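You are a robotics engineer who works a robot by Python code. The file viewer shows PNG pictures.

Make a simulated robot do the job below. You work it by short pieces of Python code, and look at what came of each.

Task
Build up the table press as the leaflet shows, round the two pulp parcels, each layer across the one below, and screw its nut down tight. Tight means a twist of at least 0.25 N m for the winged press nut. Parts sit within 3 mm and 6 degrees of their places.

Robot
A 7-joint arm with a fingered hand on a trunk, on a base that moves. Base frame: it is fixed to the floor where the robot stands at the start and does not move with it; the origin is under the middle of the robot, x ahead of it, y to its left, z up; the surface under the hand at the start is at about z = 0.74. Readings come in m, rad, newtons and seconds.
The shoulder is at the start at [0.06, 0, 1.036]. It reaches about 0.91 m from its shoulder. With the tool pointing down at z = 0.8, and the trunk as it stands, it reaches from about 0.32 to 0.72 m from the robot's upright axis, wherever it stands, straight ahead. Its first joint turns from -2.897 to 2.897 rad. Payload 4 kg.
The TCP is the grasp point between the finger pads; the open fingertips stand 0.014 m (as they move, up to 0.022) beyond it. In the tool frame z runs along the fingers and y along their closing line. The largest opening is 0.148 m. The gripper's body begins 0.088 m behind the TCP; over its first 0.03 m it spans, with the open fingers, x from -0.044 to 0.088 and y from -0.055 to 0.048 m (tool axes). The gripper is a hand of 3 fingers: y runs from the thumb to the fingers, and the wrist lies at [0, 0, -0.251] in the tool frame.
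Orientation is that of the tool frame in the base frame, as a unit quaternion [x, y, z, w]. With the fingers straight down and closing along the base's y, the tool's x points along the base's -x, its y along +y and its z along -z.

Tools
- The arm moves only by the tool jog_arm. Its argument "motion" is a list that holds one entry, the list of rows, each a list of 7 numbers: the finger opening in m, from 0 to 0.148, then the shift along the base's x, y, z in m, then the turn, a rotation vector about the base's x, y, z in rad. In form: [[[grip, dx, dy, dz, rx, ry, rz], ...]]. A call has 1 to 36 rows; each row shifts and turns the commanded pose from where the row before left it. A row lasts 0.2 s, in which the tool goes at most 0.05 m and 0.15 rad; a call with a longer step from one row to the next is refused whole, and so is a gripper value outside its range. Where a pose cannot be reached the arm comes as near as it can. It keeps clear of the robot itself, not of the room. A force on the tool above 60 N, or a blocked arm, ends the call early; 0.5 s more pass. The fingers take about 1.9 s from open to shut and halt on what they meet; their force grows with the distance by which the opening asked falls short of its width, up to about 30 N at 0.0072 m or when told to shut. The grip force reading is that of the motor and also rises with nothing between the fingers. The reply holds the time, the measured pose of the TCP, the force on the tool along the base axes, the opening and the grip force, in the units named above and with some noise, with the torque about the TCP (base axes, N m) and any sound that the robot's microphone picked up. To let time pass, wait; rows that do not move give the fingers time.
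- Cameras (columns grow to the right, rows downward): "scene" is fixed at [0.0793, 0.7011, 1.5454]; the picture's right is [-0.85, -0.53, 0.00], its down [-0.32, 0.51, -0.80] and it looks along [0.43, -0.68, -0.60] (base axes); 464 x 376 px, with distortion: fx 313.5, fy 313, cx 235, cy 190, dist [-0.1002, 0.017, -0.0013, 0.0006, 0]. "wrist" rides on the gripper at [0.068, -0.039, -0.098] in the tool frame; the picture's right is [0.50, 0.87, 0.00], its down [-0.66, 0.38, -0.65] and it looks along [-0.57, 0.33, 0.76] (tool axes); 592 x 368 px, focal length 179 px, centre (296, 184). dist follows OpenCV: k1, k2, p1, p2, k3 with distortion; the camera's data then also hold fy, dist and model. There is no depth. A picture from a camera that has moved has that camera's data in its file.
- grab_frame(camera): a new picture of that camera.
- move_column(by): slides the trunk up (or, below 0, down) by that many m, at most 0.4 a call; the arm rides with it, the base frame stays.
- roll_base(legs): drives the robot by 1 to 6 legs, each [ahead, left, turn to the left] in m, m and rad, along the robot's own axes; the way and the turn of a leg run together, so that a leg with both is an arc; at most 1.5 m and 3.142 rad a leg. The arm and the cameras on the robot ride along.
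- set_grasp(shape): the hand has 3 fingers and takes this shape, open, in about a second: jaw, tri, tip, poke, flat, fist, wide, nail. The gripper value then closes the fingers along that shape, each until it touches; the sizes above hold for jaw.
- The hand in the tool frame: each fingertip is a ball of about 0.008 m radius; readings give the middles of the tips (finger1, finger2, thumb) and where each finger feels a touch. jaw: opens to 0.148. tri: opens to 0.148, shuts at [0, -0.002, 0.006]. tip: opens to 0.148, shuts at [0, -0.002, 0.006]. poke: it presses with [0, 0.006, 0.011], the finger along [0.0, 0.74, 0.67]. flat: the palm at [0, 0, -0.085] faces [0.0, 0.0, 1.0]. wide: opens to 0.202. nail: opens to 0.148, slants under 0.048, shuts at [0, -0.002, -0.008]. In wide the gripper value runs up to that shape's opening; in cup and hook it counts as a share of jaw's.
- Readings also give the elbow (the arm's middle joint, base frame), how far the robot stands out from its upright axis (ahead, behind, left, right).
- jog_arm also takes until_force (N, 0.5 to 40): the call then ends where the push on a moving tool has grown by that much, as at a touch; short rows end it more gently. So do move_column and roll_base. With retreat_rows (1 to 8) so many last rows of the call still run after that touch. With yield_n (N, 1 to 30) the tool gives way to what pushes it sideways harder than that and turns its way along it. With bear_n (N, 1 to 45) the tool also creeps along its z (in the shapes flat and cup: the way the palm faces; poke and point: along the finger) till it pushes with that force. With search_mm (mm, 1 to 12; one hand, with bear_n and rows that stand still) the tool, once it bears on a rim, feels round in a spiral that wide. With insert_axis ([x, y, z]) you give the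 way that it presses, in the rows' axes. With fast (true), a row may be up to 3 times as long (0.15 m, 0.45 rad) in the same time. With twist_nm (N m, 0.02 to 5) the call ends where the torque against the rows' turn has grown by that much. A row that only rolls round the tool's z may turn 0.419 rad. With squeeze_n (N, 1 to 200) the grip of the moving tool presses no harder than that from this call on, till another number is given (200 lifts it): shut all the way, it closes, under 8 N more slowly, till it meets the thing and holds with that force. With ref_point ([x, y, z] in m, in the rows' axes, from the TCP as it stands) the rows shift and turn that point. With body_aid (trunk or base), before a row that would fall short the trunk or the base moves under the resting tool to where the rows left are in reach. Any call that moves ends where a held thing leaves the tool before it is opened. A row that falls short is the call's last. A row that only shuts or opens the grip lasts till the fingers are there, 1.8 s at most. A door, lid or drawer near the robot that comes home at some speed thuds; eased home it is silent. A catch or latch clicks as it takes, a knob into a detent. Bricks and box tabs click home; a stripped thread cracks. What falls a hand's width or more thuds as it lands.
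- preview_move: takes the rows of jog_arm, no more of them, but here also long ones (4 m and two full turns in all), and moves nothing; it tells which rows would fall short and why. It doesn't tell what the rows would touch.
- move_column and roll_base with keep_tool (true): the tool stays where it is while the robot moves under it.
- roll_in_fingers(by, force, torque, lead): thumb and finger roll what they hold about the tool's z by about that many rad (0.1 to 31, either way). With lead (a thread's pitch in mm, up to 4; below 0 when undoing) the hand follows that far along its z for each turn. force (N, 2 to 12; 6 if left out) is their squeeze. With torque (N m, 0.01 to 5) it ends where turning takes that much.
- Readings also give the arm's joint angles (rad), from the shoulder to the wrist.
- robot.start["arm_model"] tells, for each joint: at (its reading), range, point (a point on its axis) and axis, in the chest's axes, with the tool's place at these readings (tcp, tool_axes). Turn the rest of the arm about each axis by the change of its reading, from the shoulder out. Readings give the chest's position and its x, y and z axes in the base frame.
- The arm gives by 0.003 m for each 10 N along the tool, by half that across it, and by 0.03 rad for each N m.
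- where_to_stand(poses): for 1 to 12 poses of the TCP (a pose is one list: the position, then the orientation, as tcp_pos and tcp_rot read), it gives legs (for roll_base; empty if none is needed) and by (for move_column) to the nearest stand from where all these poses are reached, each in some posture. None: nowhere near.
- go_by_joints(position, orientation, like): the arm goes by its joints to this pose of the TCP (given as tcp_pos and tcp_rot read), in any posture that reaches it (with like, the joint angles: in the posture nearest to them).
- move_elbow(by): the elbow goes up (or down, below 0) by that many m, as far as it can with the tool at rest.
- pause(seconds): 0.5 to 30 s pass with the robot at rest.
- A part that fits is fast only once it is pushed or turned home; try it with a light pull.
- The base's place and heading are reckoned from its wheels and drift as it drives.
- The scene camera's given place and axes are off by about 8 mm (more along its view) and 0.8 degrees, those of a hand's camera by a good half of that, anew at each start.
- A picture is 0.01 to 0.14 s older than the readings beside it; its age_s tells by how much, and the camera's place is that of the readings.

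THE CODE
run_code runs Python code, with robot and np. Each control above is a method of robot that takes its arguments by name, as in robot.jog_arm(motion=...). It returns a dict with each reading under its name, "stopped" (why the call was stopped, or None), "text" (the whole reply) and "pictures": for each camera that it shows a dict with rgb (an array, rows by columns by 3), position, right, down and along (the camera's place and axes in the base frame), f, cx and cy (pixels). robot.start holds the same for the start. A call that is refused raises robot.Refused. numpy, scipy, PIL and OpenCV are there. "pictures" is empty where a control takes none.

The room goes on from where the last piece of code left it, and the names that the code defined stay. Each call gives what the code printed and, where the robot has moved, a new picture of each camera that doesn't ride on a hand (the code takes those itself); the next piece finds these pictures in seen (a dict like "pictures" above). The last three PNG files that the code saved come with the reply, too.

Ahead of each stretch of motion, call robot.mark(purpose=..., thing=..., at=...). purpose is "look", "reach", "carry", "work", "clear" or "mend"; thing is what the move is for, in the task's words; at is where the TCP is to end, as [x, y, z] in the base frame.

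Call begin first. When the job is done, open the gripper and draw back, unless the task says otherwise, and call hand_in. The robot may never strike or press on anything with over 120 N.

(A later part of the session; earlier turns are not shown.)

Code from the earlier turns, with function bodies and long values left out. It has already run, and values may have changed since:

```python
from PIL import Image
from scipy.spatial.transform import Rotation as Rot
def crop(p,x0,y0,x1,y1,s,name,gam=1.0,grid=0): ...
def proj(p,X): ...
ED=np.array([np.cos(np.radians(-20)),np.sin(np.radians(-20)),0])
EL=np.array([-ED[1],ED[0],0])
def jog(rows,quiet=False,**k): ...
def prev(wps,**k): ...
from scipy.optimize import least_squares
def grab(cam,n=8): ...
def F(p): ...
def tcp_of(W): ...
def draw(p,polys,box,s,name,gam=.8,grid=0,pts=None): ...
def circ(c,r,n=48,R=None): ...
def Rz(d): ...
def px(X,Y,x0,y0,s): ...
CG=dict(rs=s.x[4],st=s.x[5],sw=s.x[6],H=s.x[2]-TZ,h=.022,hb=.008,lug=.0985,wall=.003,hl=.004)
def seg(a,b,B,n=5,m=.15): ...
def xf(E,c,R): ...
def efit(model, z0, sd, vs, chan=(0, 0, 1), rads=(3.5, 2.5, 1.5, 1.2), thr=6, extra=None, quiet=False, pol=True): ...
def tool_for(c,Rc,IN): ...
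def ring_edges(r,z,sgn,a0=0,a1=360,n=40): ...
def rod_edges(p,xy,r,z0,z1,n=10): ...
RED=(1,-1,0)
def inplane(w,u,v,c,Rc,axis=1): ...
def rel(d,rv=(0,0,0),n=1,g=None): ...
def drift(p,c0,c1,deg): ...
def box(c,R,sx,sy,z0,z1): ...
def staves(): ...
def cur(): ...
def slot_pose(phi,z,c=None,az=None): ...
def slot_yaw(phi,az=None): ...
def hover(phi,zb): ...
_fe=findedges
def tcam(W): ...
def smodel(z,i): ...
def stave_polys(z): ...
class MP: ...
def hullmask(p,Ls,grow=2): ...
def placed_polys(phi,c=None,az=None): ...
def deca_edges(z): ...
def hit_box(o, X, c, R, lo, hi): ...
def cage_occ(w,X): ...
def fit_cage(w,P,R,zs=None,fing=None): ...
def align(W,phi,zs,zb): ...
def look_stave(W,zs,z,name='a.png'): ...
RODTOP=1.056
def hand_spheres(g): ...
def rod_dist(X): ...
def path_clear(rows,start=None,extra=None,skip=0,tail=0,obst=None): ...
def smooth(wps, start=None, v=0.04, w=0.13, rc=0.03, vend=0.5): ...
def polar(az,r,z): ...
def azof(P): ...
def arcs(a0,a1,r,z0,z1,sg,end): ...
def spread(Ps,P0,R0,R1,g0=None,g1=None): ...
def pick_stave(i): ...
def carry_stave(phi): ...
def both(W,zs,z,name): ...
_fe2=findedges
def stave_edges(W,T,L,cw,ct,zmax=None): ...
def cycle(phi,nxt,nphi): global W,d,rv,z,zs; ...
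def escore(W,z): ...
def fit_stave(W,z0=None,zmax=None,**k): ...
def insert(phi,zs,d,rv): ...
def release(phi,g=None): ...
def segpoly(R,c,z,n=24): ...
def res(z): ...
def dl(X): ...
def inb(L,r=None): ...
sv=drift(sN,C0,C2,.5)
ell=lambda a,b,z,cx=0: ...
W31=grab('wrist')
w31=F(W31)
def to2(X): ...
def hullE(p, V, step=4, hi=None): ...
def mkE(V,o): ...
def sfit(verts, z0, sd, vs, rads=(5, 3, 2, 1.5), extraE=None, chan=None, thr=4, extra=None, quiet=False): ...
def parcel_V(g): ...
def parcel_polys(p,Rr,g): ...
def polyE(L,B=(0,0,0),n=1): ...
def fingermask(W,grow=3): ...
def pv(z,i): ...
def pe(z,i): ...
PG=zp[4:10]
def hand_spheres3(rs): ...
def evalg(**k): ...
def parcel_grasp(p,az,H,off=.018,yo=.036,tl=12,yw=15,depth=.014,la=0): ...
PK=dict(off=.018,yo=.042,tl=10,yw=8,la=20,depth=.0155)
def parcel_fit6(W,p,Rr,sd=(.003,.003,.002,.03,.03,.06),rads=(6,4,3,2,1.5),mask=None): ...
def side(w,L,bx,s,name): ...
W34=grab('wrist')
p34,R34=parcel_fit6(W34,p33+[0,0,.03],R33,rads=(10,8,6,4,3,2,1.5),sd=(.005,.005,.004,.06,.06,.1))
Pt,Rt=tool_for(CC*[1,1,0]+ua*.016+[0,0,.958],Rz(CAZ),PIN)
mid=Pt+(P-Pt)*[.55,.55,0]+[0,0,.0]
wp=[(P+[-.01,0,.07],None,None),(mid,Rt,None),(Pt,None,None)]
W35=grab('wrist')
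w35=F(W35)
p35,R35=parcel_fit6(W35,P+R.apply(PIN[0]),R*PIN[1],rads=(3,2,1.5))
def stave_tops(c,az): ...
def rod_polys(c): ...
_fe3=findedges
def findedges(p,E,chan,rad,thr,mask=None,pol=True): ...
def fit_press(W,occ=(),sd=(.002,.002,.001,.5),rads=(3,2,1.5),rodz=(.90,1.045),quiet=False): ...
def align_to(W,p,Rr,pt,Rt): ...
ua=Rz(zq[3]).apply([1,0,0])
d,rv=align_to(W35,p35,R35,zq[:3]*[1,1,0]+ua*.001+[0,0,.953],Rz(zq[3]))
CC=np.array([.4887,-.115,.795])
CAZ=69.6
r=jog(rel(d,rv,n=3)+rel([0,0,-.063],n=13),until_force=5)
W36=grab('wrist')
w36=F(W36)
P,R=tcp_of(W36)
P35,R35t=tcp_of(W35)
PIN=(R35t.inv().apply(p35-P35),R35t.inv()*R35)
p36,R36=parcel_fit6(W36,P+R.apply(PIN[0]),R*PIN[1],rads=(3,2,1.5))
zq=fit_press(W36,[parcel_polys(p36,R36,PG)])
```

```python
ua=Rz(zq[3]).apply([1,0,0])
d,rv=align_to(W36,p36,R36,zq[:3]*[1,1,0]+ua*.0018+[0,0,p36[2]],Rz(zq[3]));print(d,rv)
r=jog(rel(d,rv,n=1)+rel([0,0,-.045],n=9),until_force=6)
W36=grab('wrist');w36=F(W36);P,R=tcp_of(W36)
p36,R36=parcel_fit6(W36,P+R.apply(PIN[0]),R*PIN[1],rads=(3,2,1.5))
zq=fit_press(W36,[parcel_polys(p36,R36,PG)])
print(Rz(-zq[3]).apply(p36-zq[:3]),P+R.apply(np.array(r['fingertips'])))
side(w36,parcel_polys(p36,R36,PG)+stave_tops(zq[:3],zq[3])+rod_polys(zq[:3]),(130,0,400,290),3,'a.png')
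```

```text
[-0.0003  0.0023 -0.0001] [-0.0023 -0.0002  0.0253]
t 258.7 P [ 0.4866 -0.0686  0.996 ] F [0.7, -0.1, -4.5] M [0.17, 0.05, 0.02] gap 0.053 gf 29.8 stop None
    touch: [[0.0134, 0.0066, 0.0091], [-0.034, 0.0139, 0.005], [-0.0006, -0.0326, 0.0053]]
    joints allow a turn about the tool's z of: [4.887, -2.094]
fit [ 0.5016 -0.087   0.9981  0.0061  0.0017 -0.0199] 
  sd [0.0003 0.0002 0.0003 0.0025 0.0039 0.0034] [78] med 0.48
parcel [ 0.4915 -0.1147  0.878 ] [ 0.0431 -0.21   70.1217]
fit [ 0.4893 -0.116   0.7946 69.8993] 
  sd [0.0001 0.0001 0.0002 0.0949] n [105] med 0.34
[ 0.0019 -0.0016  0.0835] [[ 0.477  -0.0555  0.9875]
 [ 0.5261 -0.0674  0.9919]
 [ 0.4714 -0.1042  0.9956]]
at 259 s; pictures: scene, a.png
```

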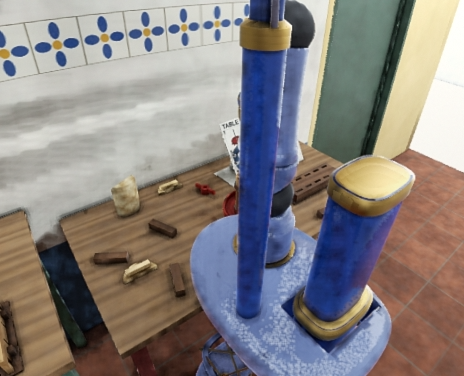

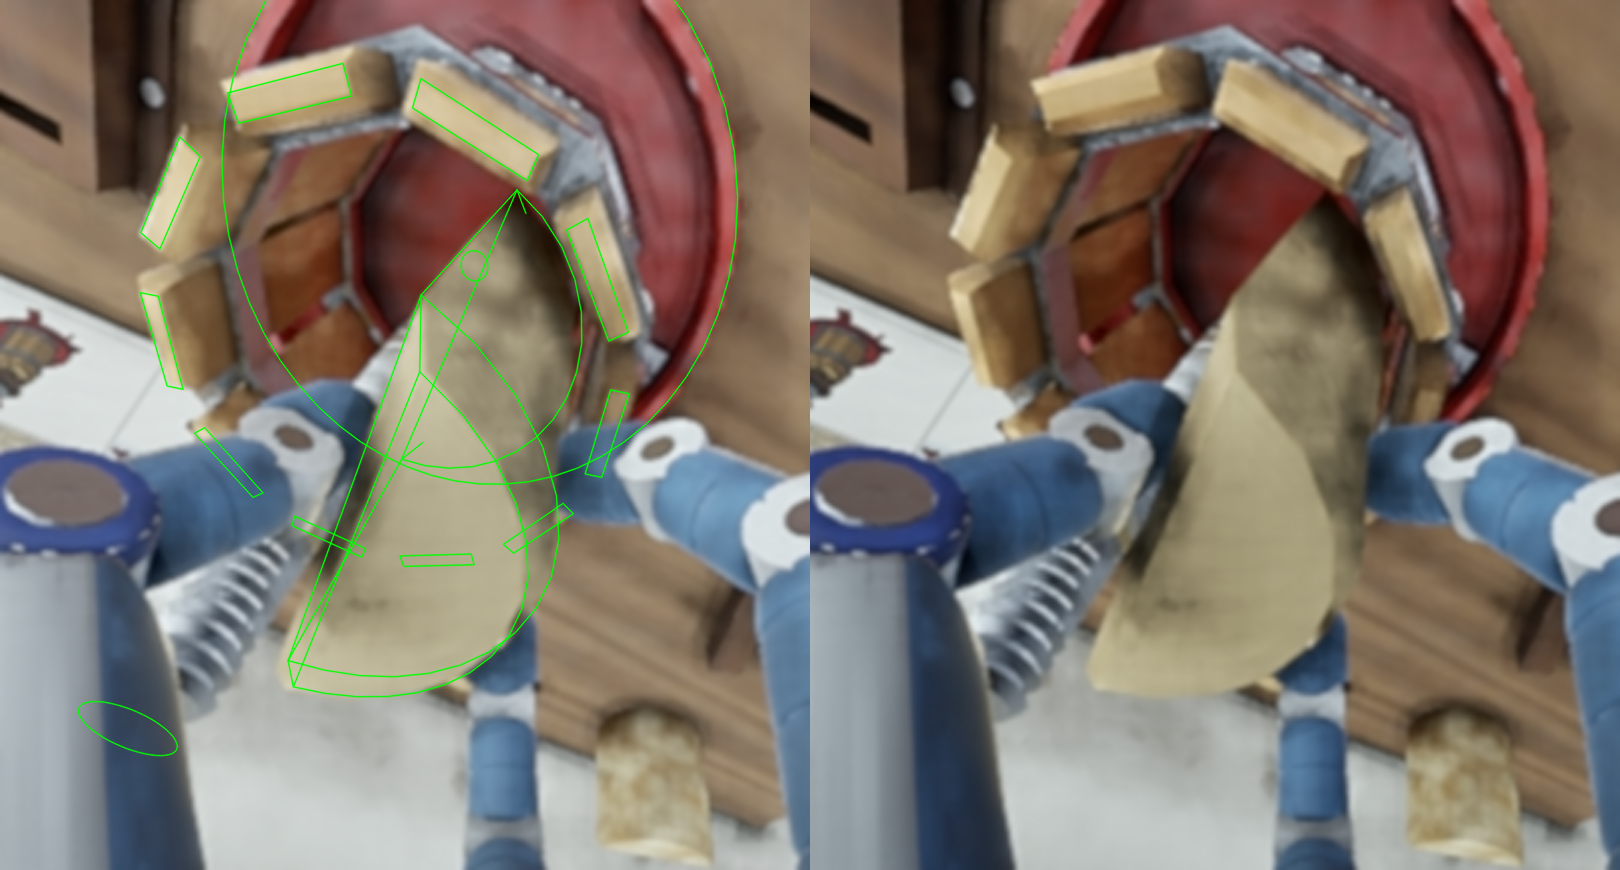

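```python
va=Rz(zq[3]).apply([0,1,0])
r=jog(rel(va*.001+[0,0,-.005])+rel([0,0,-.032],n=7),until_force=6)
W37=grab('wrist');w37=F(W37);P,R=tcp_of(W37)
p37,R37=parcel_fit6(W37,P+R.apply(PIN[0]),R*PIN[1],rads=(4,3,2,1.5))
zq=fit_press(W37,[parcel_polys(p37,R37,PG)])
print(Rz(-zq[3]).apply(p37-zq[:3]),P+R.apply(np.array(r['fingertips'])),r['fingertips'])
side(w37,parcel_polys(p37,R37,PG)+stave_tops(zq[:3],zq[3])+rod_polys(zq[:3]),(130,0,400,290),3,'a.png')
```

```text
t 260.7 P [ 0.4856 -0.0695  0.9583] F [0.4, 0.0, -5.4] M [0.23, -0.02, 0.01] gap 0.0532 gf 30.0 stop None
    touch: [[0.0135, 0.0072, 0.0088], [-0.0342, 0.0135, 0.0067], [-0.0002, -0.0333, 0.005]]
    joints allow a turn about the tool's z of: [6.283, -1.047]
fit [ 0.5014 -0.087   0.9607  0.0135 -0.0048 -0.0045] 
  sd [0.0002 0.0001 0.0003 0.0026 0.004  0.003 ] [66] med 0.34
parcel [ 0.4925 -0.1135  0.8402] [-0.1029 -0.9575 71.0924]
fit [ 0.489  -0.1165  0.7955 70.1763] 
  sd [0.0001 0.0001 0.0002 0.0776] n [89] med 0.38
[ 0.004  -0.0023  0.0447] [[ 0.4754 -0.0557  0.9513]
 [ 0.5243 -0.0679  0.9555]
 [ 0.4699 -0.1044  0.9591]] [[0.015, 0.0104, 0.0058], [-0.035, 0.0183, 0.0047], [0.0003, -0.037, 0.0053]]
at 261 s; pictures: scene, a.png
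```

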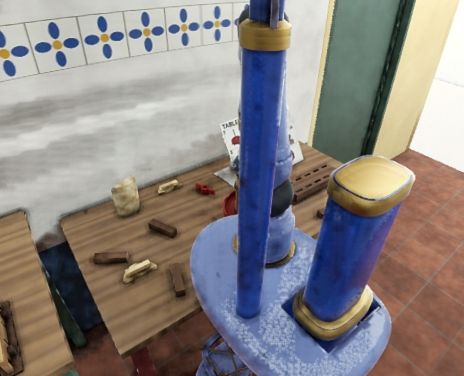

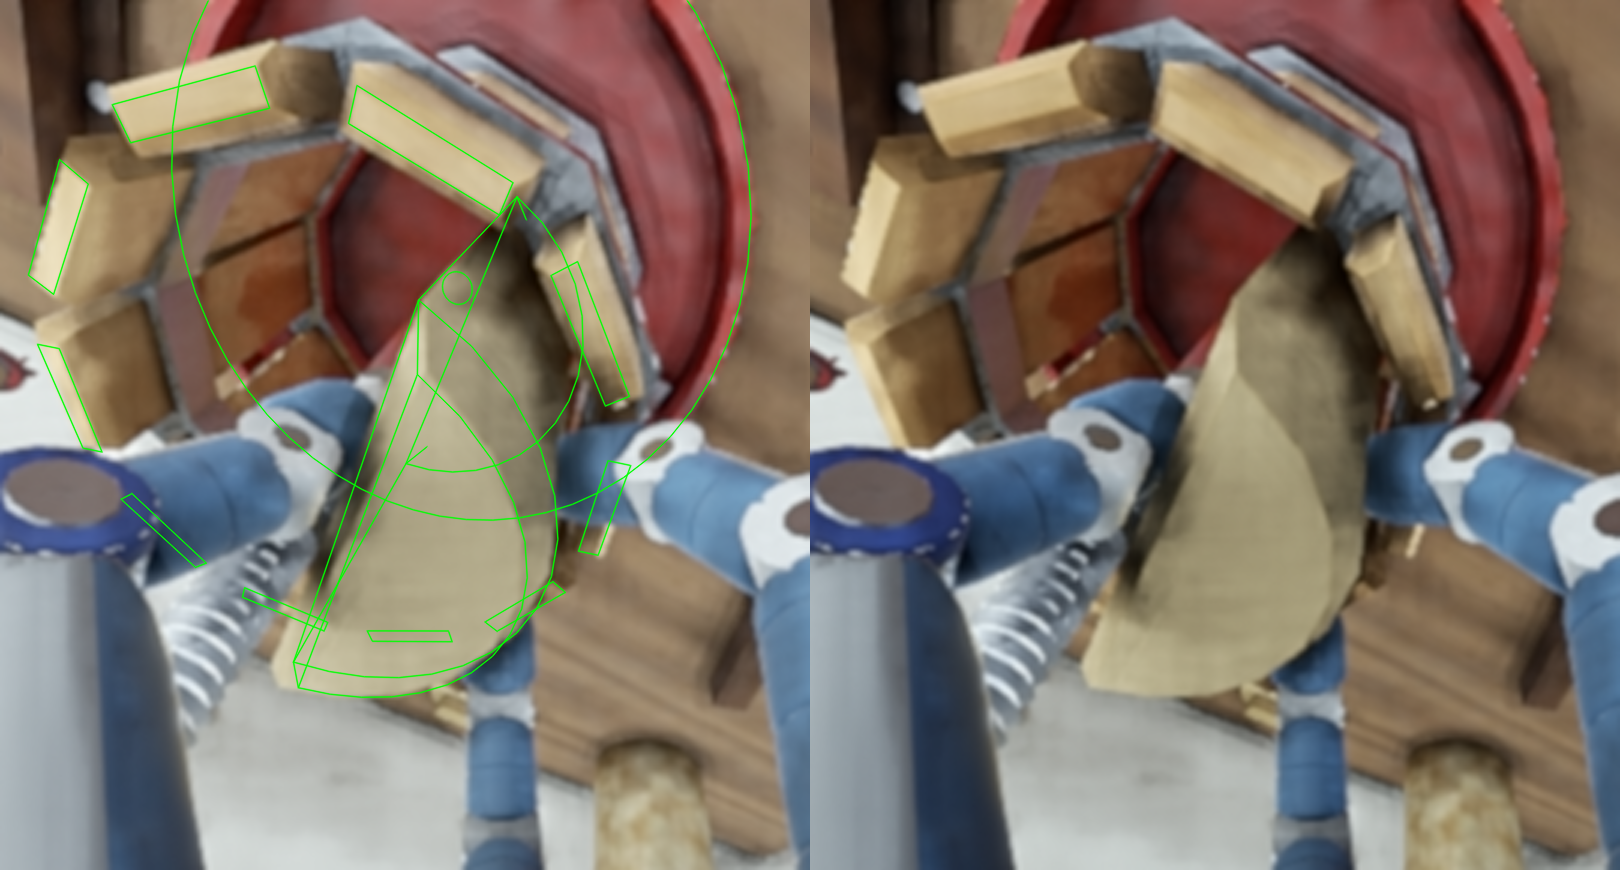

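```python
def parcel_best(W,p,Rr,mask=None):
    best=None
    for da in(-4,0,4):
        pv=p+Rr.apply([.01,.03,0]);Rn=Rz(da)*Rr
        q,Rq=parcel_fit6(W,pv-Rn.apply([.01,.03,0]),Rn,rads=(6,4,3,2,1.5),mask=mask,sd=(.003,.003,.002,.02,.02,.08))
        w=F(W);V=q+Rq.apply(parcel_V(PG));E=np.vstack([mkE(V,hullE(w,V,2))]);ok,Q,n=findedges(w,E,None,1.5,4,None);sc=(ok&(np.abs(((Q-proj(w,E[:,:3]))*n).sum(1))<.7)).sum();print(sc)
        if best is None or sc>best[0]: best=(sc,q,Rq)
    return best[1:]
hi=lambda u,E:E[:,2]>.925
p37,R37=parcel_best(W37,p37,R37,hi)
print(Rz(-zq[3]).apply(p37-zq[:3]),Rz(-zq[3]).apply(p37+R37.apply([0,0,.13])-zq[:3]))
side(w37,parcel_polys(p37,R37,PG),(170,40,370,260),4,'a.png')
```

```text
fit [ 0.5001 -0.089   0.9622 -0.0252 -0.0069  0.016 ] 
  sd [0.0003 0.0002 0.0004 0.0072 0.0082 0.0023] [55] med 0.19
parcel [ 0.4907 -0.1181  0.8423] [-1.0213  0.2276 68.0174]
131
fit [ 0.5002 -0.089   0.9622 -0.0244 -0.0082 -0.0532] 
  sd [0.0003 0.0002 0.0004 0.0077 0.008  0.0024] [54] med 0.25
parcel [ 0.4908 -0.118   0.8423] [-1.0328  0.1895 68.0513]
136
fit [ 0.5046 -0.0874  0.9565 -0.0566 -0.022  -0.0406] 
  sd [0.0003 0.0002 0.0005 0.0104 0.0147 0.0042] [45] med 0.25
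parcel [ 0.499  -0.121   0.8376] [-2.211   1.8102 72.7503]
97
[-0.0008 -0.0023  0.0468] [-0.0003  0.0001  0.1768]
at 261 s; pictures: a.png
```

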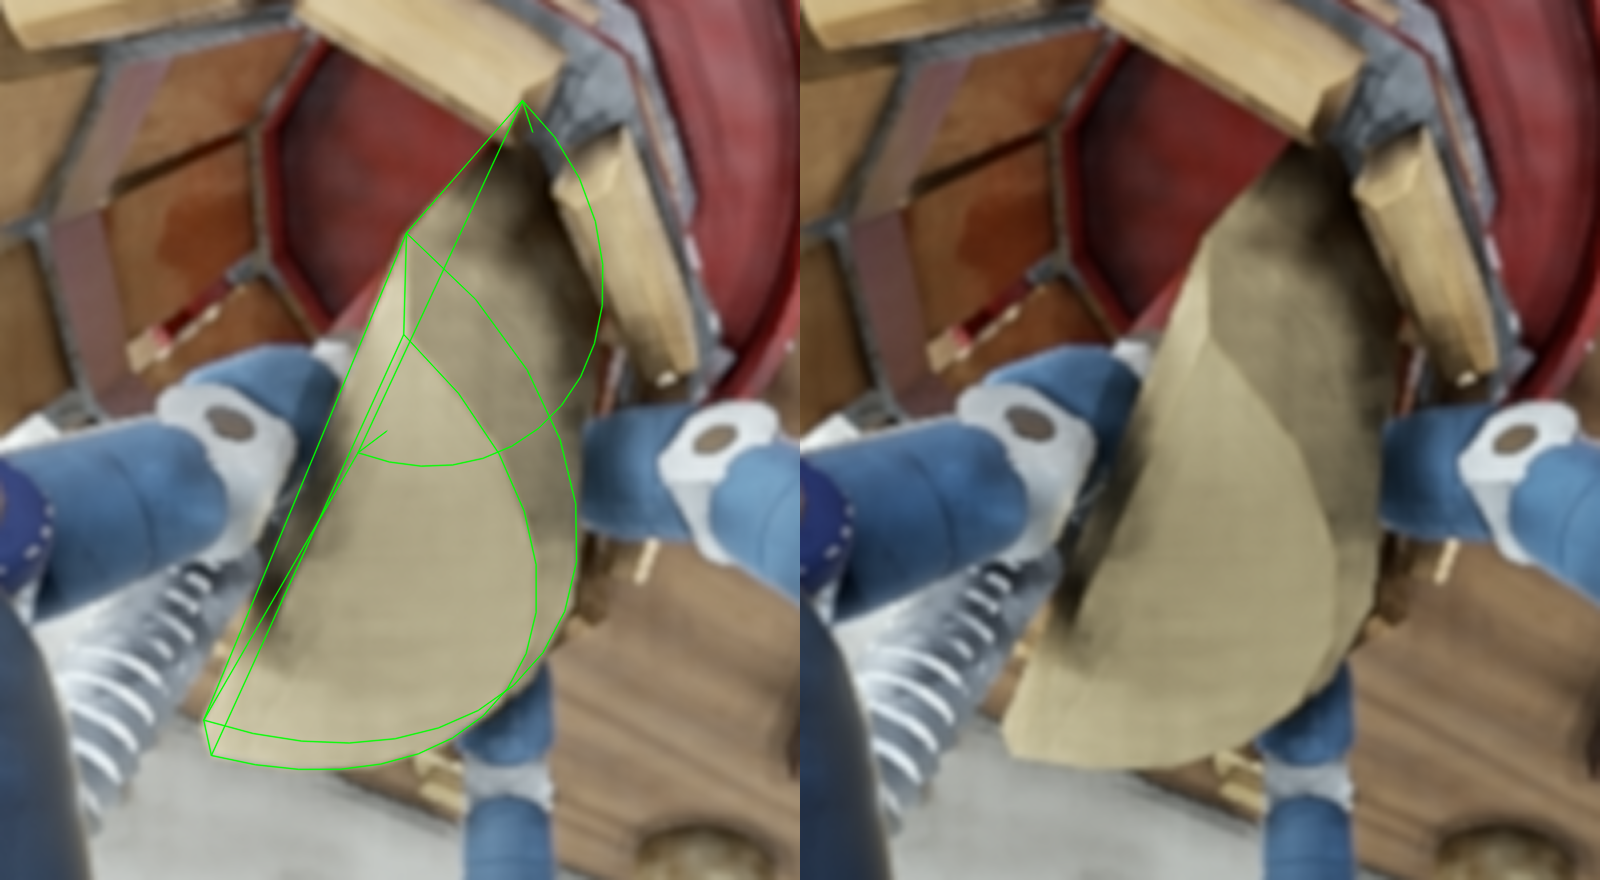

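```python
ua=Rz(70).apply([1,0,0]);ptop=p37+R37.apply([0,0,.1]);dR=Rz(2.0)
P,R=tcp_of(W37);d=ptop+ua*.0012+dR.apply(P-ptop)-P
r=jog(rel(d,dR.as_rotvec()),quiet=True)
robot.mark(purpose="clear",thing="pulp parcel",at=(P+ua*.05+[0,0,.07]).tolist())
r=jog(rel([0,0,0],g=.078)+rel([0,0,.004],g=.078))
P,R=cur();rows=smooth([(P+ua*.004+[0,0,.02],None,None),(P+ua*.03+va*.012+[0,0,.07],None,.09)],v=.03);print(path_clear(rows).round(3))
r=jog(rows)
W38=grab('wrist');w38=F(W38)
pn=zq[:3]*[1,1,0]+ua*.001+[0,0,.791]
zq=fit_press(W38)
def parcel_top_fit(W,p,az):
    V=parcel_V(PG);w=F(W);fm=fingermask(W)
    E0=np.vstack([polyE(V[48:],n=2),seg(V[48],V[63],[0,0,0],14,.05),seg(V[32],V[47],[0,0,0],14,.05),seg(V[32],V[48],[0,0,0],3),seg(V[47],V[63],[0,0,0],3)])
    def mask(u,E):
        ok=fm(u,E)&~hit_box(w['position'],E[:,:3],CC,Rz(0),[-.008,-.008,0],[.008,.008,.257])
        for f in range(16,360,36):
            q,a=slot_pose(f,.791);ok&=~hit_box(w['position'],E[:,:3],q,Rz(a),[-.0055,-.018,0],[.0055,.018,.151])
        return ok
    return efit(lambda z,i:xf(E0,z[:3],Rz(z[3])),[*p,az],[.002,.003,.001,3],[(w,mask)],chan=None,rads=(4,3,2,1.5),thr=3)
zp1=parcel_top_fit(W38,pn,70);print(Rz(-zq[3]).apply(zp1[:3]-zq[:3]))
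side(w38,parcel_polys(zp1[:3],Rz(zp1[3]),PG)[1:3]+stave_tops(zq[:3],zq[3])+rod_polys(zq[:3]),(120,0,340,220),3.6,'a.png')
```

```text
t 263.1 P [ 0.4844 -0.069   0.9619] F [-0.1, -0.4, -0.4] M [-0.02, 0.0, 0.0] gap 0.0776 gf 0.1 stop None
    joints allow a turn about the tool's z of: [6.283, -0.873]
[0.005 0.005 0.006 0.006 0.009 0.012 0.014 0.018 0.019 0.021]
t 264.6 P [ 0.4826 -0.0377  1.0334] F [-0.5, -0.3, 0.0] M [0.0, 0.01, 0.02] gap 0.0898 gf 0.1 stop None
    joints allow a turn about the tool's z of: [5.061, -2.269]
fit [ 0.4882 -0.1157  0.794  69.929 ] 
  sd [0.0001 0.0001 0.0002 0.0771] n [161] med 0.27
fit [ 0.4864 -0.1146  0.792  67.334 ] 
  sd [0.0004 0.0002 0.0007 0.2827] n [53] med 0.21
[ 0.0005  0.002  -0.002 ]
at 265 s; pictures: scene, a.png
```

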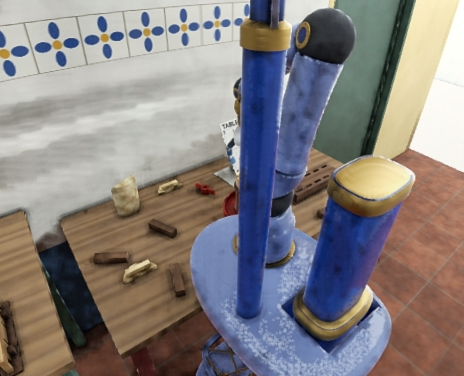

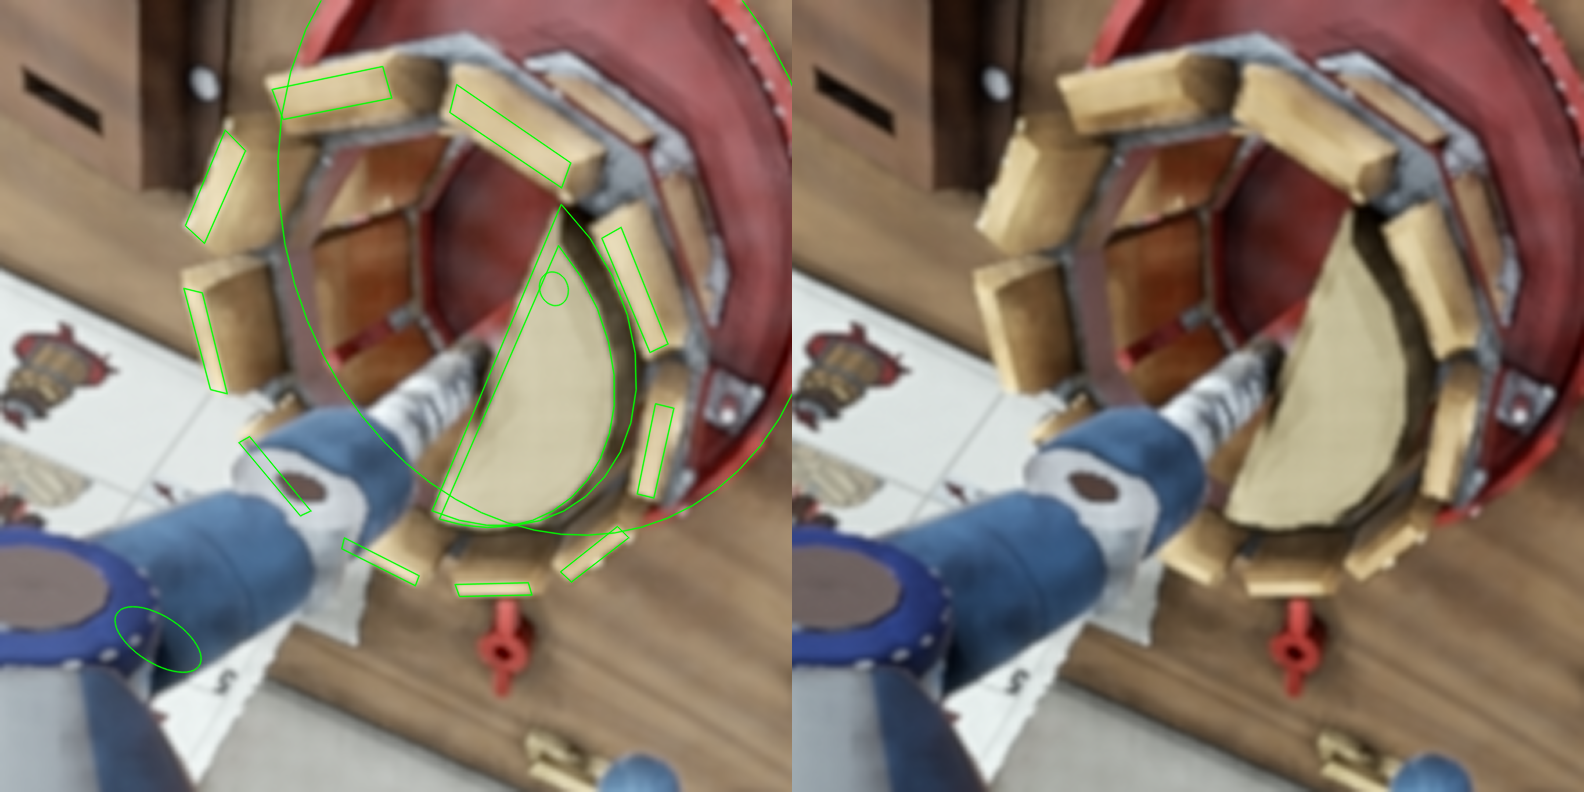

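```python
pA=np.array([.857*ED[0]+.421*EL[0],.857*ED[1]+.421*EL[1],.7425])+[.013,0,0]
pA=to2(pA)
def pvA(z,i): return [z[:3]+([0,0,0] if i==0 else [z[4],z[5],0])+Rz(z[3]).apply(parcel_V(PG))]
zA=sfit(pvA,[*pA,180,0,0],[.01,.01,.001,8,.004,.004],[(w31,fingermask(W31)),(sv,None)],rads=(6,5,4,3,2,1.5))
pA=zA[:3];aA=zA[3]
a=draw(w31,parcel_polys(pA,Rz(aA),PG),(260,160,330,230),8,None);b=draw(sv,parcel_polys(pA+[zA[4],zA[5],0],Rz(aA),PG),(90,160,160,230),8,None);Image.fromarray(np.hstack([a,b])).save('a.png')
Pg,Rg=parcel_grasp(pA,aA,PG[2],**PK);print(Pg,dl(Pg))
P,R=cur()
def spin(R0,R1,turn,n):
    # orientations from R0 to R1 that turn about the vertical by about 'turn' degrees
    Re=Rz(turn)*R0;rv=(R1*Re.inv()).as_rotvec()
    return [Rot.from_rotvec(rv*t)*Rz(turn*t)*R0 for t in np.arange(1,n+1)/n]
Rs=spin(R,Rg,aA-69.9-360,6);Pa=Pg+[0,0,.07]
P1_=P+ua*.05+[0.02,0,.02]
wpA=[(P1_,Rs[0],None)]+[(P1_+(Pa-P1_)*(k/5),Rs[k],None) for k in range(1,6)]
prev(wpA+[(Pg,None,None)])
```

```text
fit [  0.9575   0.1131   0.7424 184.9776   0.008   -0.002 ] 
  sd [0.0013 0.0005 0.0009 1.4445 0.0017 0.0015] [26, 27] med 0.24
[0.9173 0.0915 0.8613] [0.8307 0.3997 0.8613]
every row is in reach
fingertips at the last pose, as now bent (base frame): [[0.891, 0.049, 0.848], [0.897, 0.141, 0.855], [0.972, 0.09, 0.864]]
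at 265 s; pictures: scene, a.png
```

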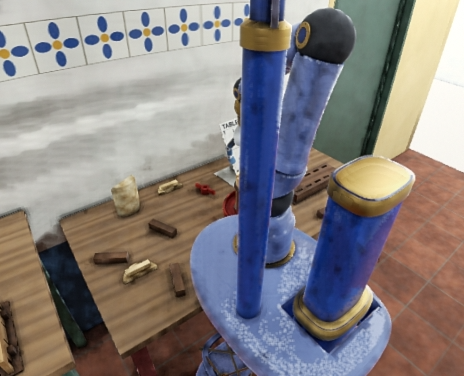

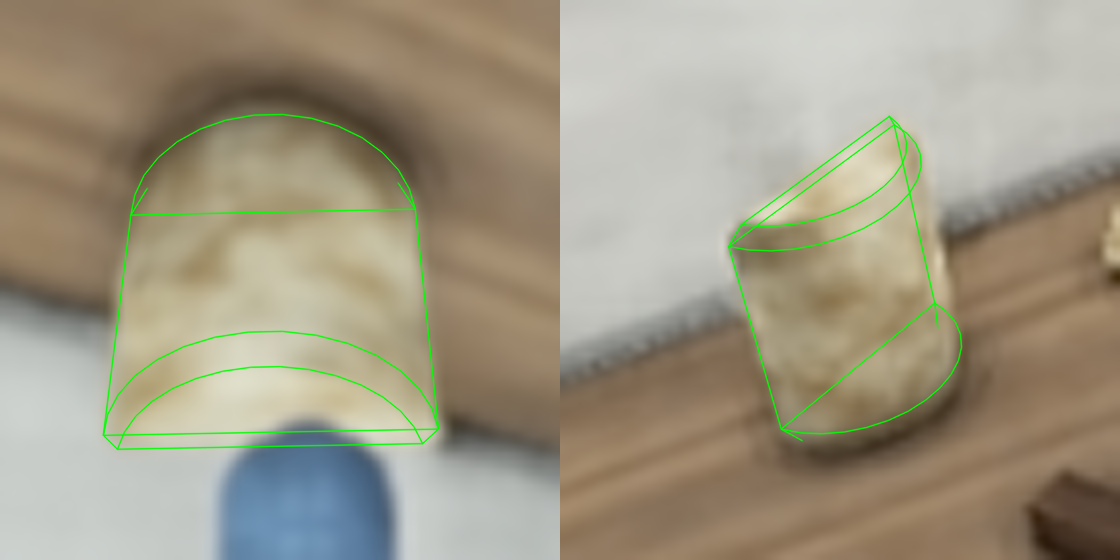

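```python
rows=smooth([(a,b,.10) for a,b,c in wpA],v=.04,w=.145);print(path_clear(rows).min(),len(rows))
robot.mark(purpose="reach",thing="pulp parcel",at=Pg.tolist())
r=jog(rows);print(r['joint angles'],r['elbow'],r['trunk travel left (down, up)'])
W40=grab('wrist');w40=F(W40)
def pvA(z,i): return [z[:3]+([0,0,0] if i==0 else z[4:7])+Rz(z[3]).apply(parcel_V(PG))]
zA=sfit(pvA,[*pA,aA,0,0,0],[.006,.006,.0007,5,.002,.002,.001],[(w40,fingermask(W40)),(w31,fingermask(W31))],rads=(8,6,5,4,3,2,1.5))
side(w40,parcel_polys(zA[:3],Rz(zA[3]),PG),(220,30,380,220),5,'a.png')
```

```text
0.023486018057081226 33
t 271.6 P [0.9187 0.0941 0.9297] F [-0.3, -0.6, -0.2] M [0.02, 0.0, 0.02] gap 0.0987 gf 0.0 stop None
    joints allow a turn about the tool's z of: [0.524, -6.283]
[-0.548, 0.984, -0.682, 1.232, 0.784, 1.038, 2.601] [0.6033, 0.2117, 1.2858] [-0.559, 0.031]
fit [  0.9528   0.1176   0.7371 186.5635   0.0086  -0.0039   0.0004] 
  sd [0.0002 0.0004 0.0006 0.3016 0.0015 0.0007 0.0011] [62, 28] med 0.28
at 272 s; pictures: scene, a.png
```

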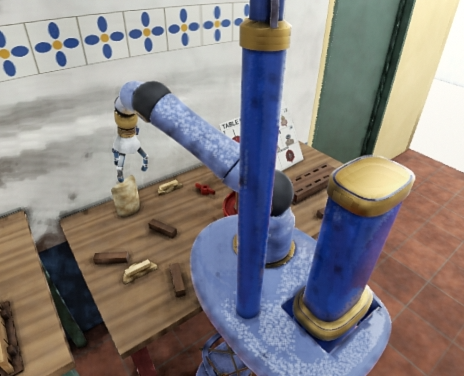

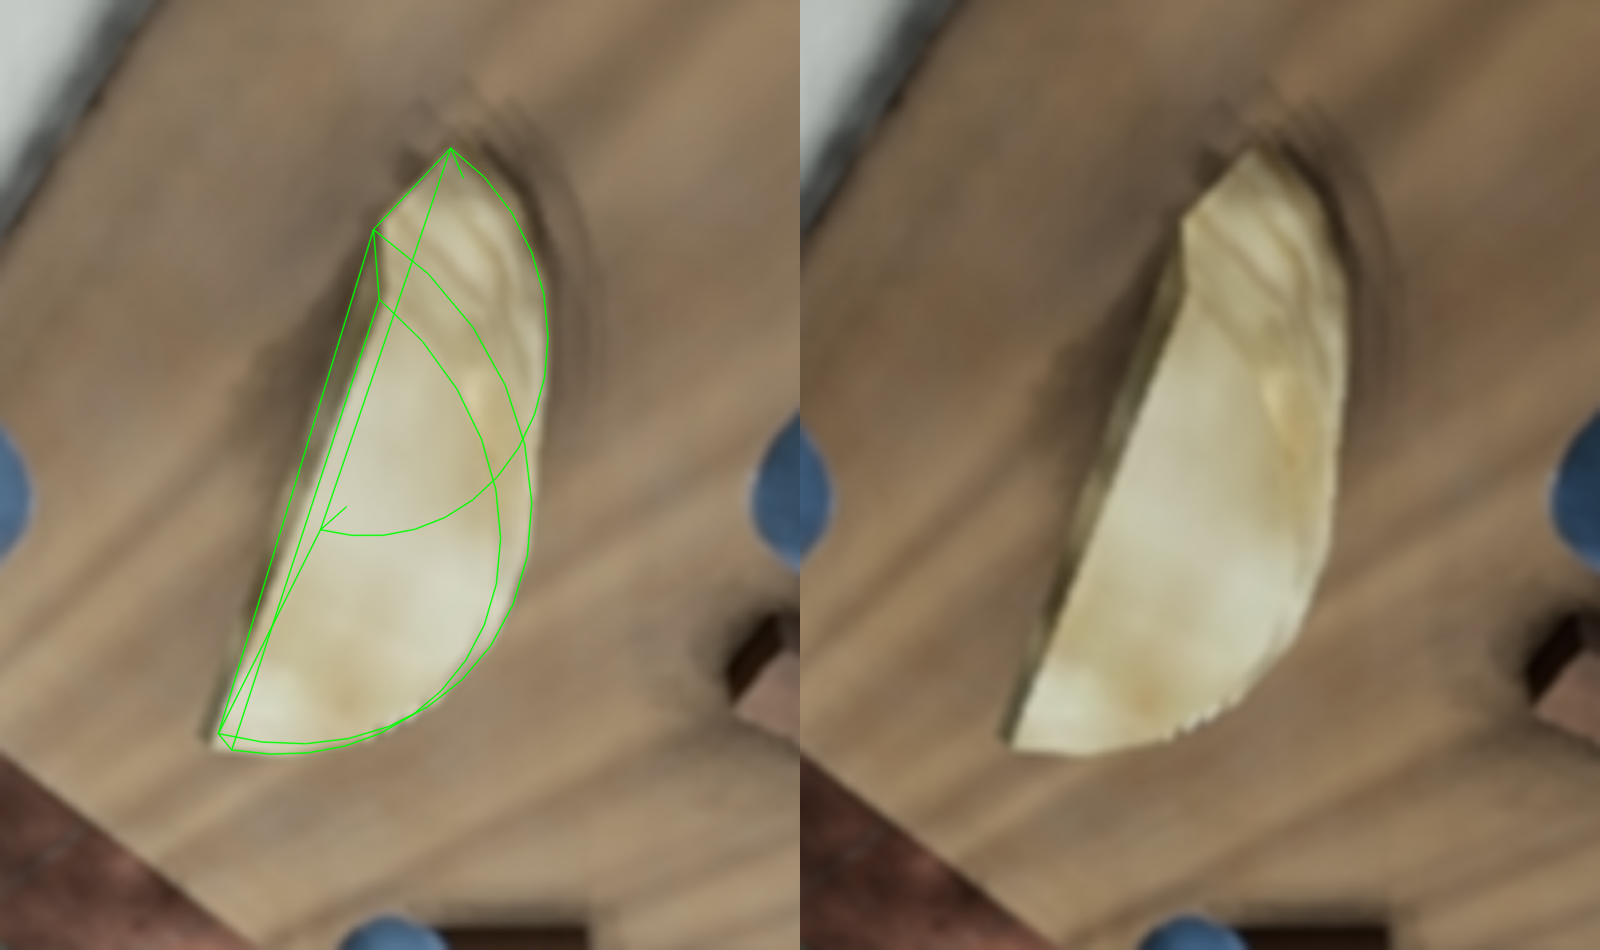

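```python
def pe1(z,i):
    V=pvA(z,0)[0];return np.vstack([seg(V[48],V[63],[0,0,0],20,.05),seg(V[47],V[63],[0,0,0],4)])
zA=sfit(pvA,[.9545,.116,.7425,183.5],[.004,.004,.0007,3],[(w40,fingermask(W40))],rads=(4,3,2,1.5),extraE=pe1)
pA=zA[:3];aA=zA[3]
side(w40,parcel_polys(zA[:3],Rz(zA[3]),PG),(220,30,380,220),5,'a.png')
```

```text
fit [  0.9547   0.114    0.7425 183.5426] 
  sd [0.0001 0.0003 0.0004 0.148 ] [98] med 0.22
at 272 s; pictures: a.png
```

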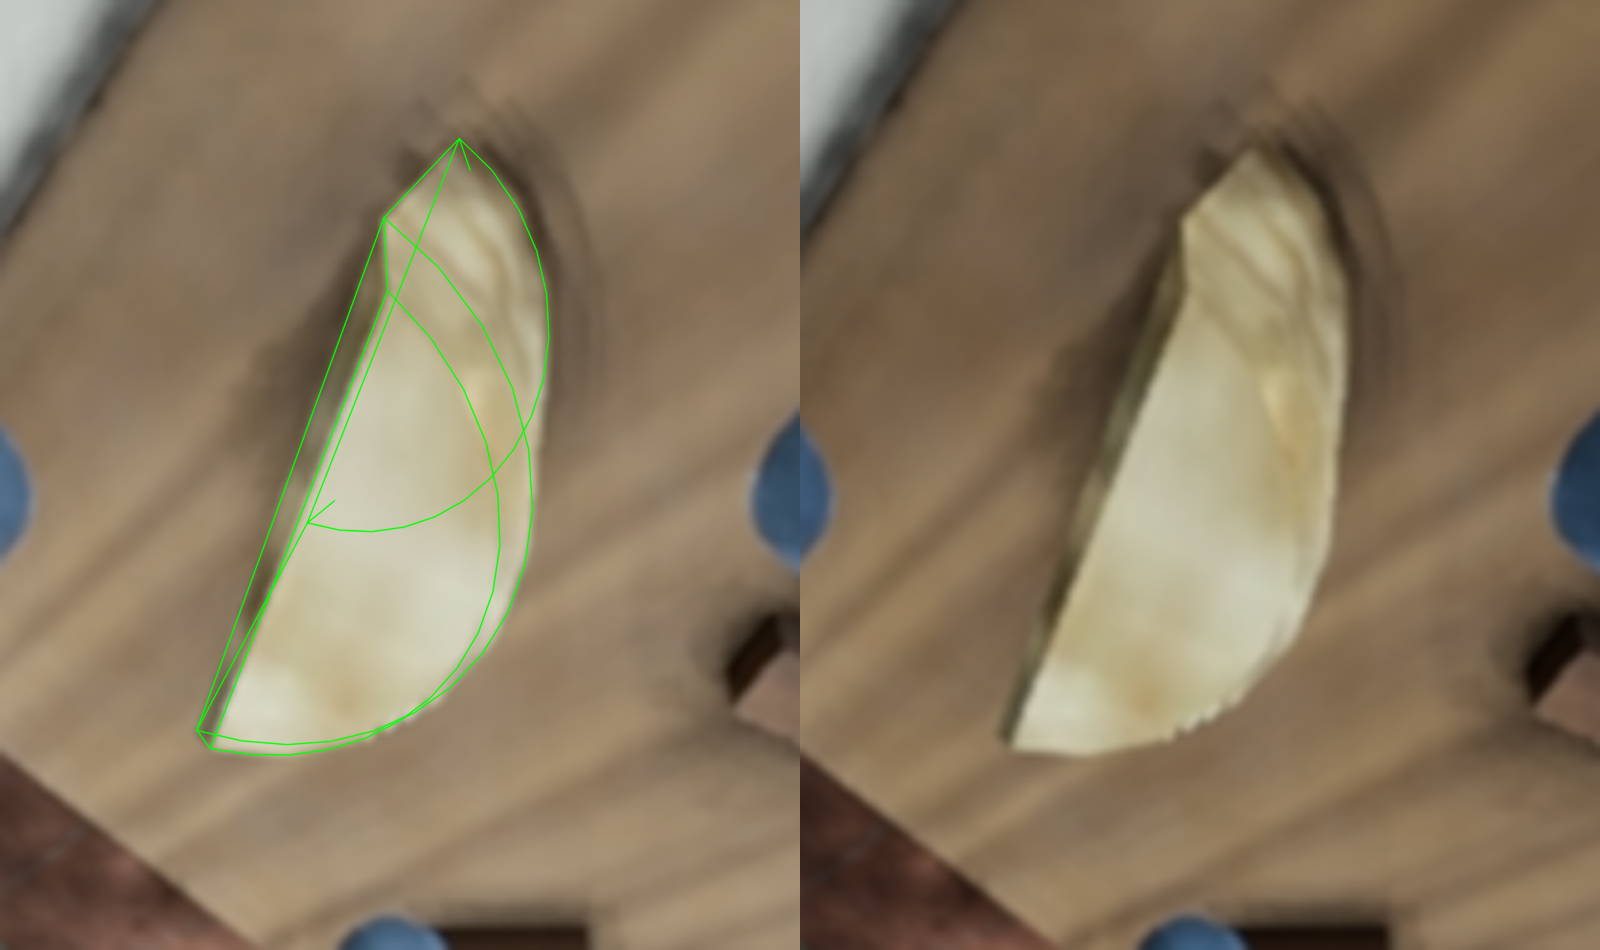

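```python
RODTOP=1.052
Pg,Rg=parcel_grasp(pA,aA,PG[2],**PK)
r=jog(smooth([(Pg+[0,0,.035],Rg,.10),(Pg,None,None)],v=.025)+rel([0,0,0],g=0.,n=7));print(np.array(r['tcp_pos'])-Pg,r['fingertips'])
assert r['grasp_force']>15
W41=grab('wrist');p41,R41=parcel_fit6(W41,pA,Rz(aA),rads=(4,3,2,1.5));P,R=tcp_of(W41);PIN=(R.inv().apply(p41-P),R.inv()*R41)
PS=np.array([[x,y,z,.002] for x,y,_ in segpoly(PG[0],PG[1],0,12)[:-1].tolist()+[[PG[1],y,0] for y in np.linspace(-.05,.05,11)] for z in(0,.045,.09,.13)])
def inhand_spheres(S,IN): return np.c_[IN[0]+IN[1].apply(S[:,:3]),S[:,3]]
CC=np.array([.4887,-.1157,.7947]);CAZ=69.9;ub=-Rz(CAZ).apply([1,0,0])
P,R=cur()
wp=[(P+[0,0,.05],None,None),(*tool_for([.84,.04,.92],Rz(195),PIN),None),(*tool_for(polar(355,.15,.962),Rz(225),PIN),None),(*tool_for(polar(300,.065,.962),Rz(245),PIN),None),(*tool_for(CC*[1,1,0]+ub*.014+[0,0,.958],Rz(CAZ+180),PIN),None)]
rows=rel([0,0,.003])+rel([0,0,.008])+smooth(wp,(P+[0,0,.011],R),v=.035,vend=.4)
print(path_clear(rows,None,inhand_spheres(PS,PIN)).min());prev(wp)
assert path_clear(rows,None,inhand_spheres(PS,PIN)).min()>.008
robot.mark(purpose="carry",thing="pulp parcel",at=tool_for(CC*[1,1,0]+[0,0,.84],Rz(CAZ+180),PIN)[0].tolist())
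r=jog(rows);print(r['fingertips'])
W42=grab('wrist');w42=F(W42);P,R=tcp_of(W42)
p42,R42=parcel_best(W42,P+R.apply(PIN[0]),R*PIN[1])
zq=fit_press(W42,[parcel_polys(p42,R42,PG)])
side(w42,parcel_polys(p42,R42,PG)+stave_tops(zq[:3],zq[3])+rod_polys(zq[:3]),(130,0,400,290),3,'a.png')
```

```text
t 276.3 P [0.912  0.0926 0.8599] F [-1.6, -0.2, 0.2] M [-0.01, 0.11, 0.09] gap 0.0467 gf 30.1 stop None
    mean force: [0.05, -0.35, 0.05]
    touch: [[-0.0053, 0.0083, 0.0036], -, [-0.0025, -0.0316, 0.004]]
    joints allow a turn about the tool's z of: [0.524, -6.283]
[-0.0019 -0.0008 -0.0014] [[-0.0027, 0.0121, -0.0025], [-0.0143, 0.0146, -0.0015], [-0.0003, -0.0371, 0.0051]]
fit [ 0.9255  0.1092  0.8612 -0.0229 -0.0553 -0.0071] 
  sd [0.0002 0.0005 0.0004 0.0103 0.0083 0.0042] [42] med 0.39
parcel [0.9621 0.1081 0.743 ] [   1.4954    3.0888 -176.8231]
0.013423894405144248
every row is in reach
fingertips at the last pose, as now bent (base frame): [[0.475, -0.184, 1.079], [0.465, -0.181, 1.079], [0.501, -0.142, 1.077]]
t 281.4 P [ 0.4826 -0.1778  1.0777] F [-1.0, -1.1, -4.4] M [-0.37, 0.15, 0.05] gap 0.0445 gf 30.0 stop None
    touch: [[0.0049, 0.0053, 0.0101], [-0.0045, 0.0084, 0.0011], [-0.001, -0.0315, 0.0056]]
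    joints allow a turn about the tool's z of: [2.967, -3.84]
[[0.0061, 0.0092, 0.003], [-0.0055, 0.0127, -0.0037], [-0.0002, -0.0367, 0.0037]]
fit [ 0.4736 -0.157   1.079   0.0122 -0.0162 -0.0221] 
  sd [0.0004 0.0002 0.0006 0.0027 0.0046 0.0039] [41] med 0.28
parcel [ 0.4885 -0.1296  0.9593] [   0.7155    0.5521 -115.6539]
72
fit [ 0.47   -0.1581  1.0816 -0.0018 -0.0374 -0.0315] 
  sd [0.0005 0.0003 0.0013 0.003  0.0053 0.005 ] [35] med 0.15
parcel [ 0.4857 -0.1317  0.9618] [   2.205     0.2088 -112.1977]
79
fit [ 0.4749 -0.1607  1.0709  0.0006 -0.0513 -0.0203] 
  sd [0.0004 0.0002 0.0004 0.0032 0.0053 0.0034] [49] med 0.57
parcel [ 0.4901 -0.1331  0.9512] [   2.9719    0.4172 -107.5568]
64
fit [ 0.4873 -0.1137  0.7941 69.59  ] 
  sd [0.0001 0.0001 0.0003 0.0976] n [113] med 0.22
at 281 s; pictures: scene, a.png
```

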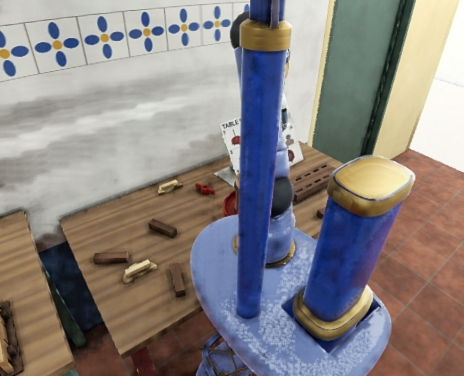

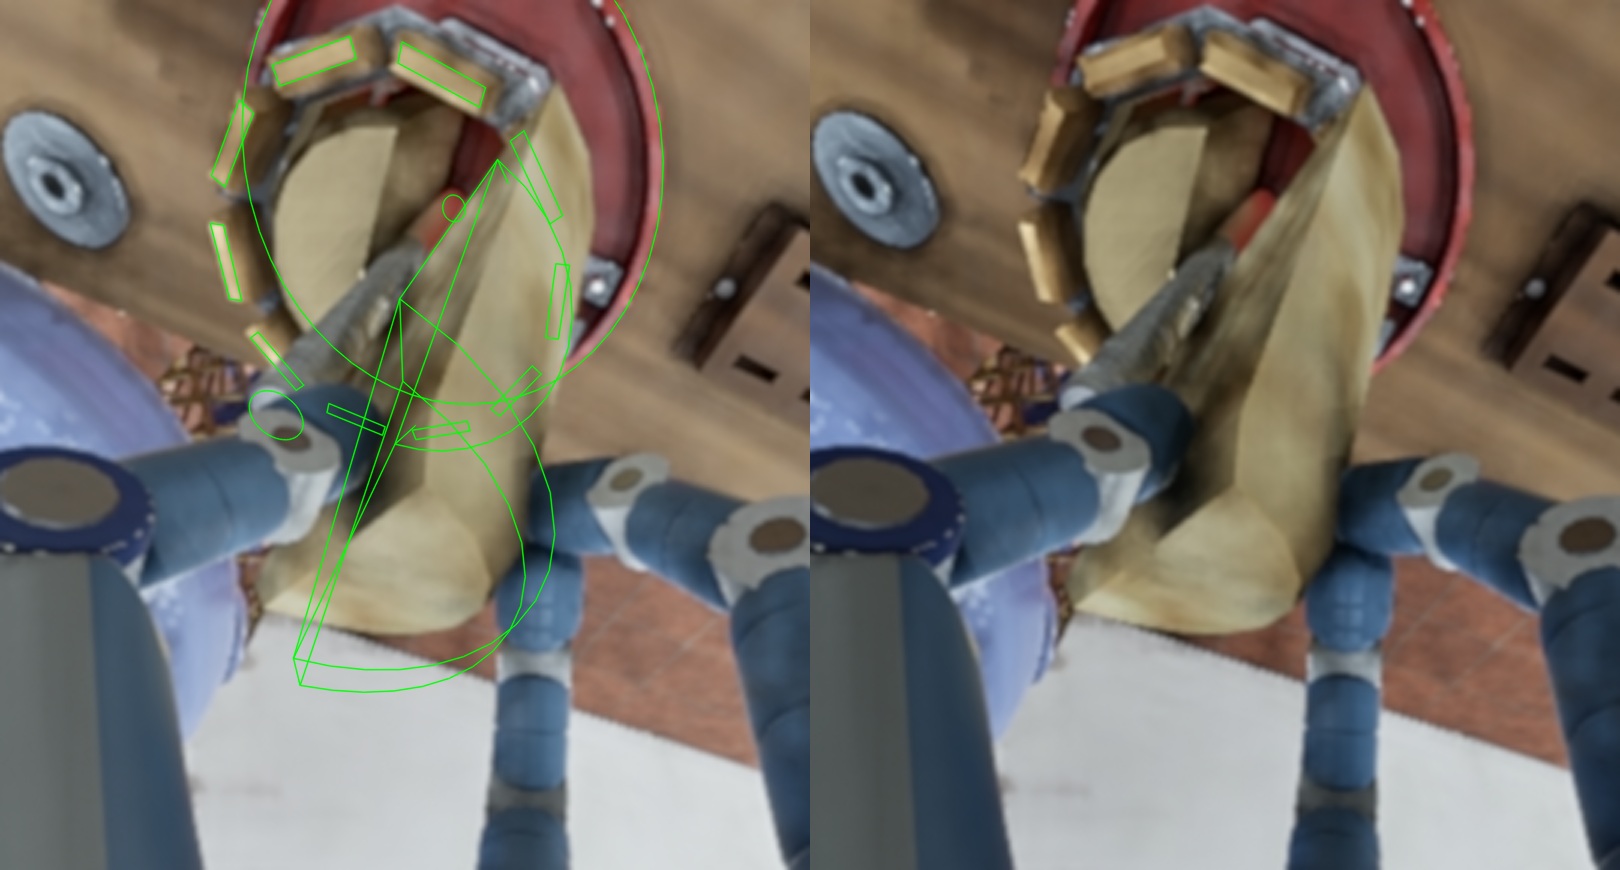

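```python
V=parcel_V(PG)
def res(z):
    Rr=Rot.from_rotvec(z[3:])*Rz(250);X=z[:3]+Rr.apply(V-[.03,0,.12]);u=proj(w42,X)
    return np.r_[u[63]-px(426,485,130,0,3),u[48]-px(265,607,130,0,3),u[31]-px(552,85,130,0,3),.3*(u[47]-px(430,430,130,0,3)),(z[:3]-[.47,-.158,1.07])/.02]
s=least_squares(res,[.47,-.158,1.07,0,0,0],x_scale=[1e-3]*3+[1e-2]*3);print(s.x,s.fun)
Rr=Rot.from_rotvec(s.x[3:])*Rz(250);pp=s.x[:3]-Rr.apply([.03,0,.12])
p42,R42=parcel_fit6(W42,pp,Rr,rads=(5,4,3,2,1.5),sd=(.005,.005,.005,.06,.06,.06))
X=p42+R42.apply(V);print('lowest',X[X[:,2].argmin()],'bottom pts in cage frame',Rz(-250).apply(X[[0,7,15,16,24,31]]-CC*[1,1,0]))
print('rod gap',rod_dist(p42+R42.apply(np.array([[PG[1],y,z] for y in np.linspace(-.056,.056,57) for z in np.linspace(.01,.124,30)]))).min())
P,R=tcp_of(W42);print('tips in parcel frame',R42.inv().apply(P+R.apply(np.array(r['fingertips']))-p42),'TCP',R42.inv().apply(P-p42),'tool axes',(R42.inv()*R).as_matrix().T)
side(w42,parcel_polys(p42,R42,PG),(180,0,380,230),4,'a.png');crop(F(W41),180,0,400,290,3,'b.png')
```

```text
[ 0.4631 -0.1485  1.0698 -0.0397 -0.334  -0.3168] [-0.1345  0.8118  0.0991 -0.2297 -0.1206  0.1084  0.5521 -2.4779 -0.3445  0.4771 -0.0096]
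fit [ 0.4658 -0.1477  1.0718 -0.0154  0.0214  0.0048] 
  sd [0.0005 0.0002 0.0004 0.0029 0.0046 0.0034] [92] med 0.31
parcel [ 0.5193 -0.1363  0.9609] [  17.3878    5.7512 -126.9719]
lowest [ 0.4736 -0.1168  0.9445] bottom pts in cage frame [[ 0.0062 -0.0138  0.9445]
 [ 0.0571  0.0166  0.9543]
 [ 0.0373  0.0776  0.9746]
 [-0.0006 -0.0213  0.953 ]
 [ 0.0651  0.0209  0.9667]
 [ 0.0344  0.0816  0.9869]]
rod gap 0.0
tips in parcel frame [[0.0502 0.0384 0.1138]
 [0.0553 0.0311 0.1245]
 [0.0059 0.0254 0.1173]] TCP [0.042  0.0327 0.1193] tool axes [[-0.1538  0.9053 -0.396 ]
 [ 0.9877  0.153  -0.0339]
 [ 0.0299 -0.3964 -0.9176]]
at 281 s; pictures: a.png, b.png
```

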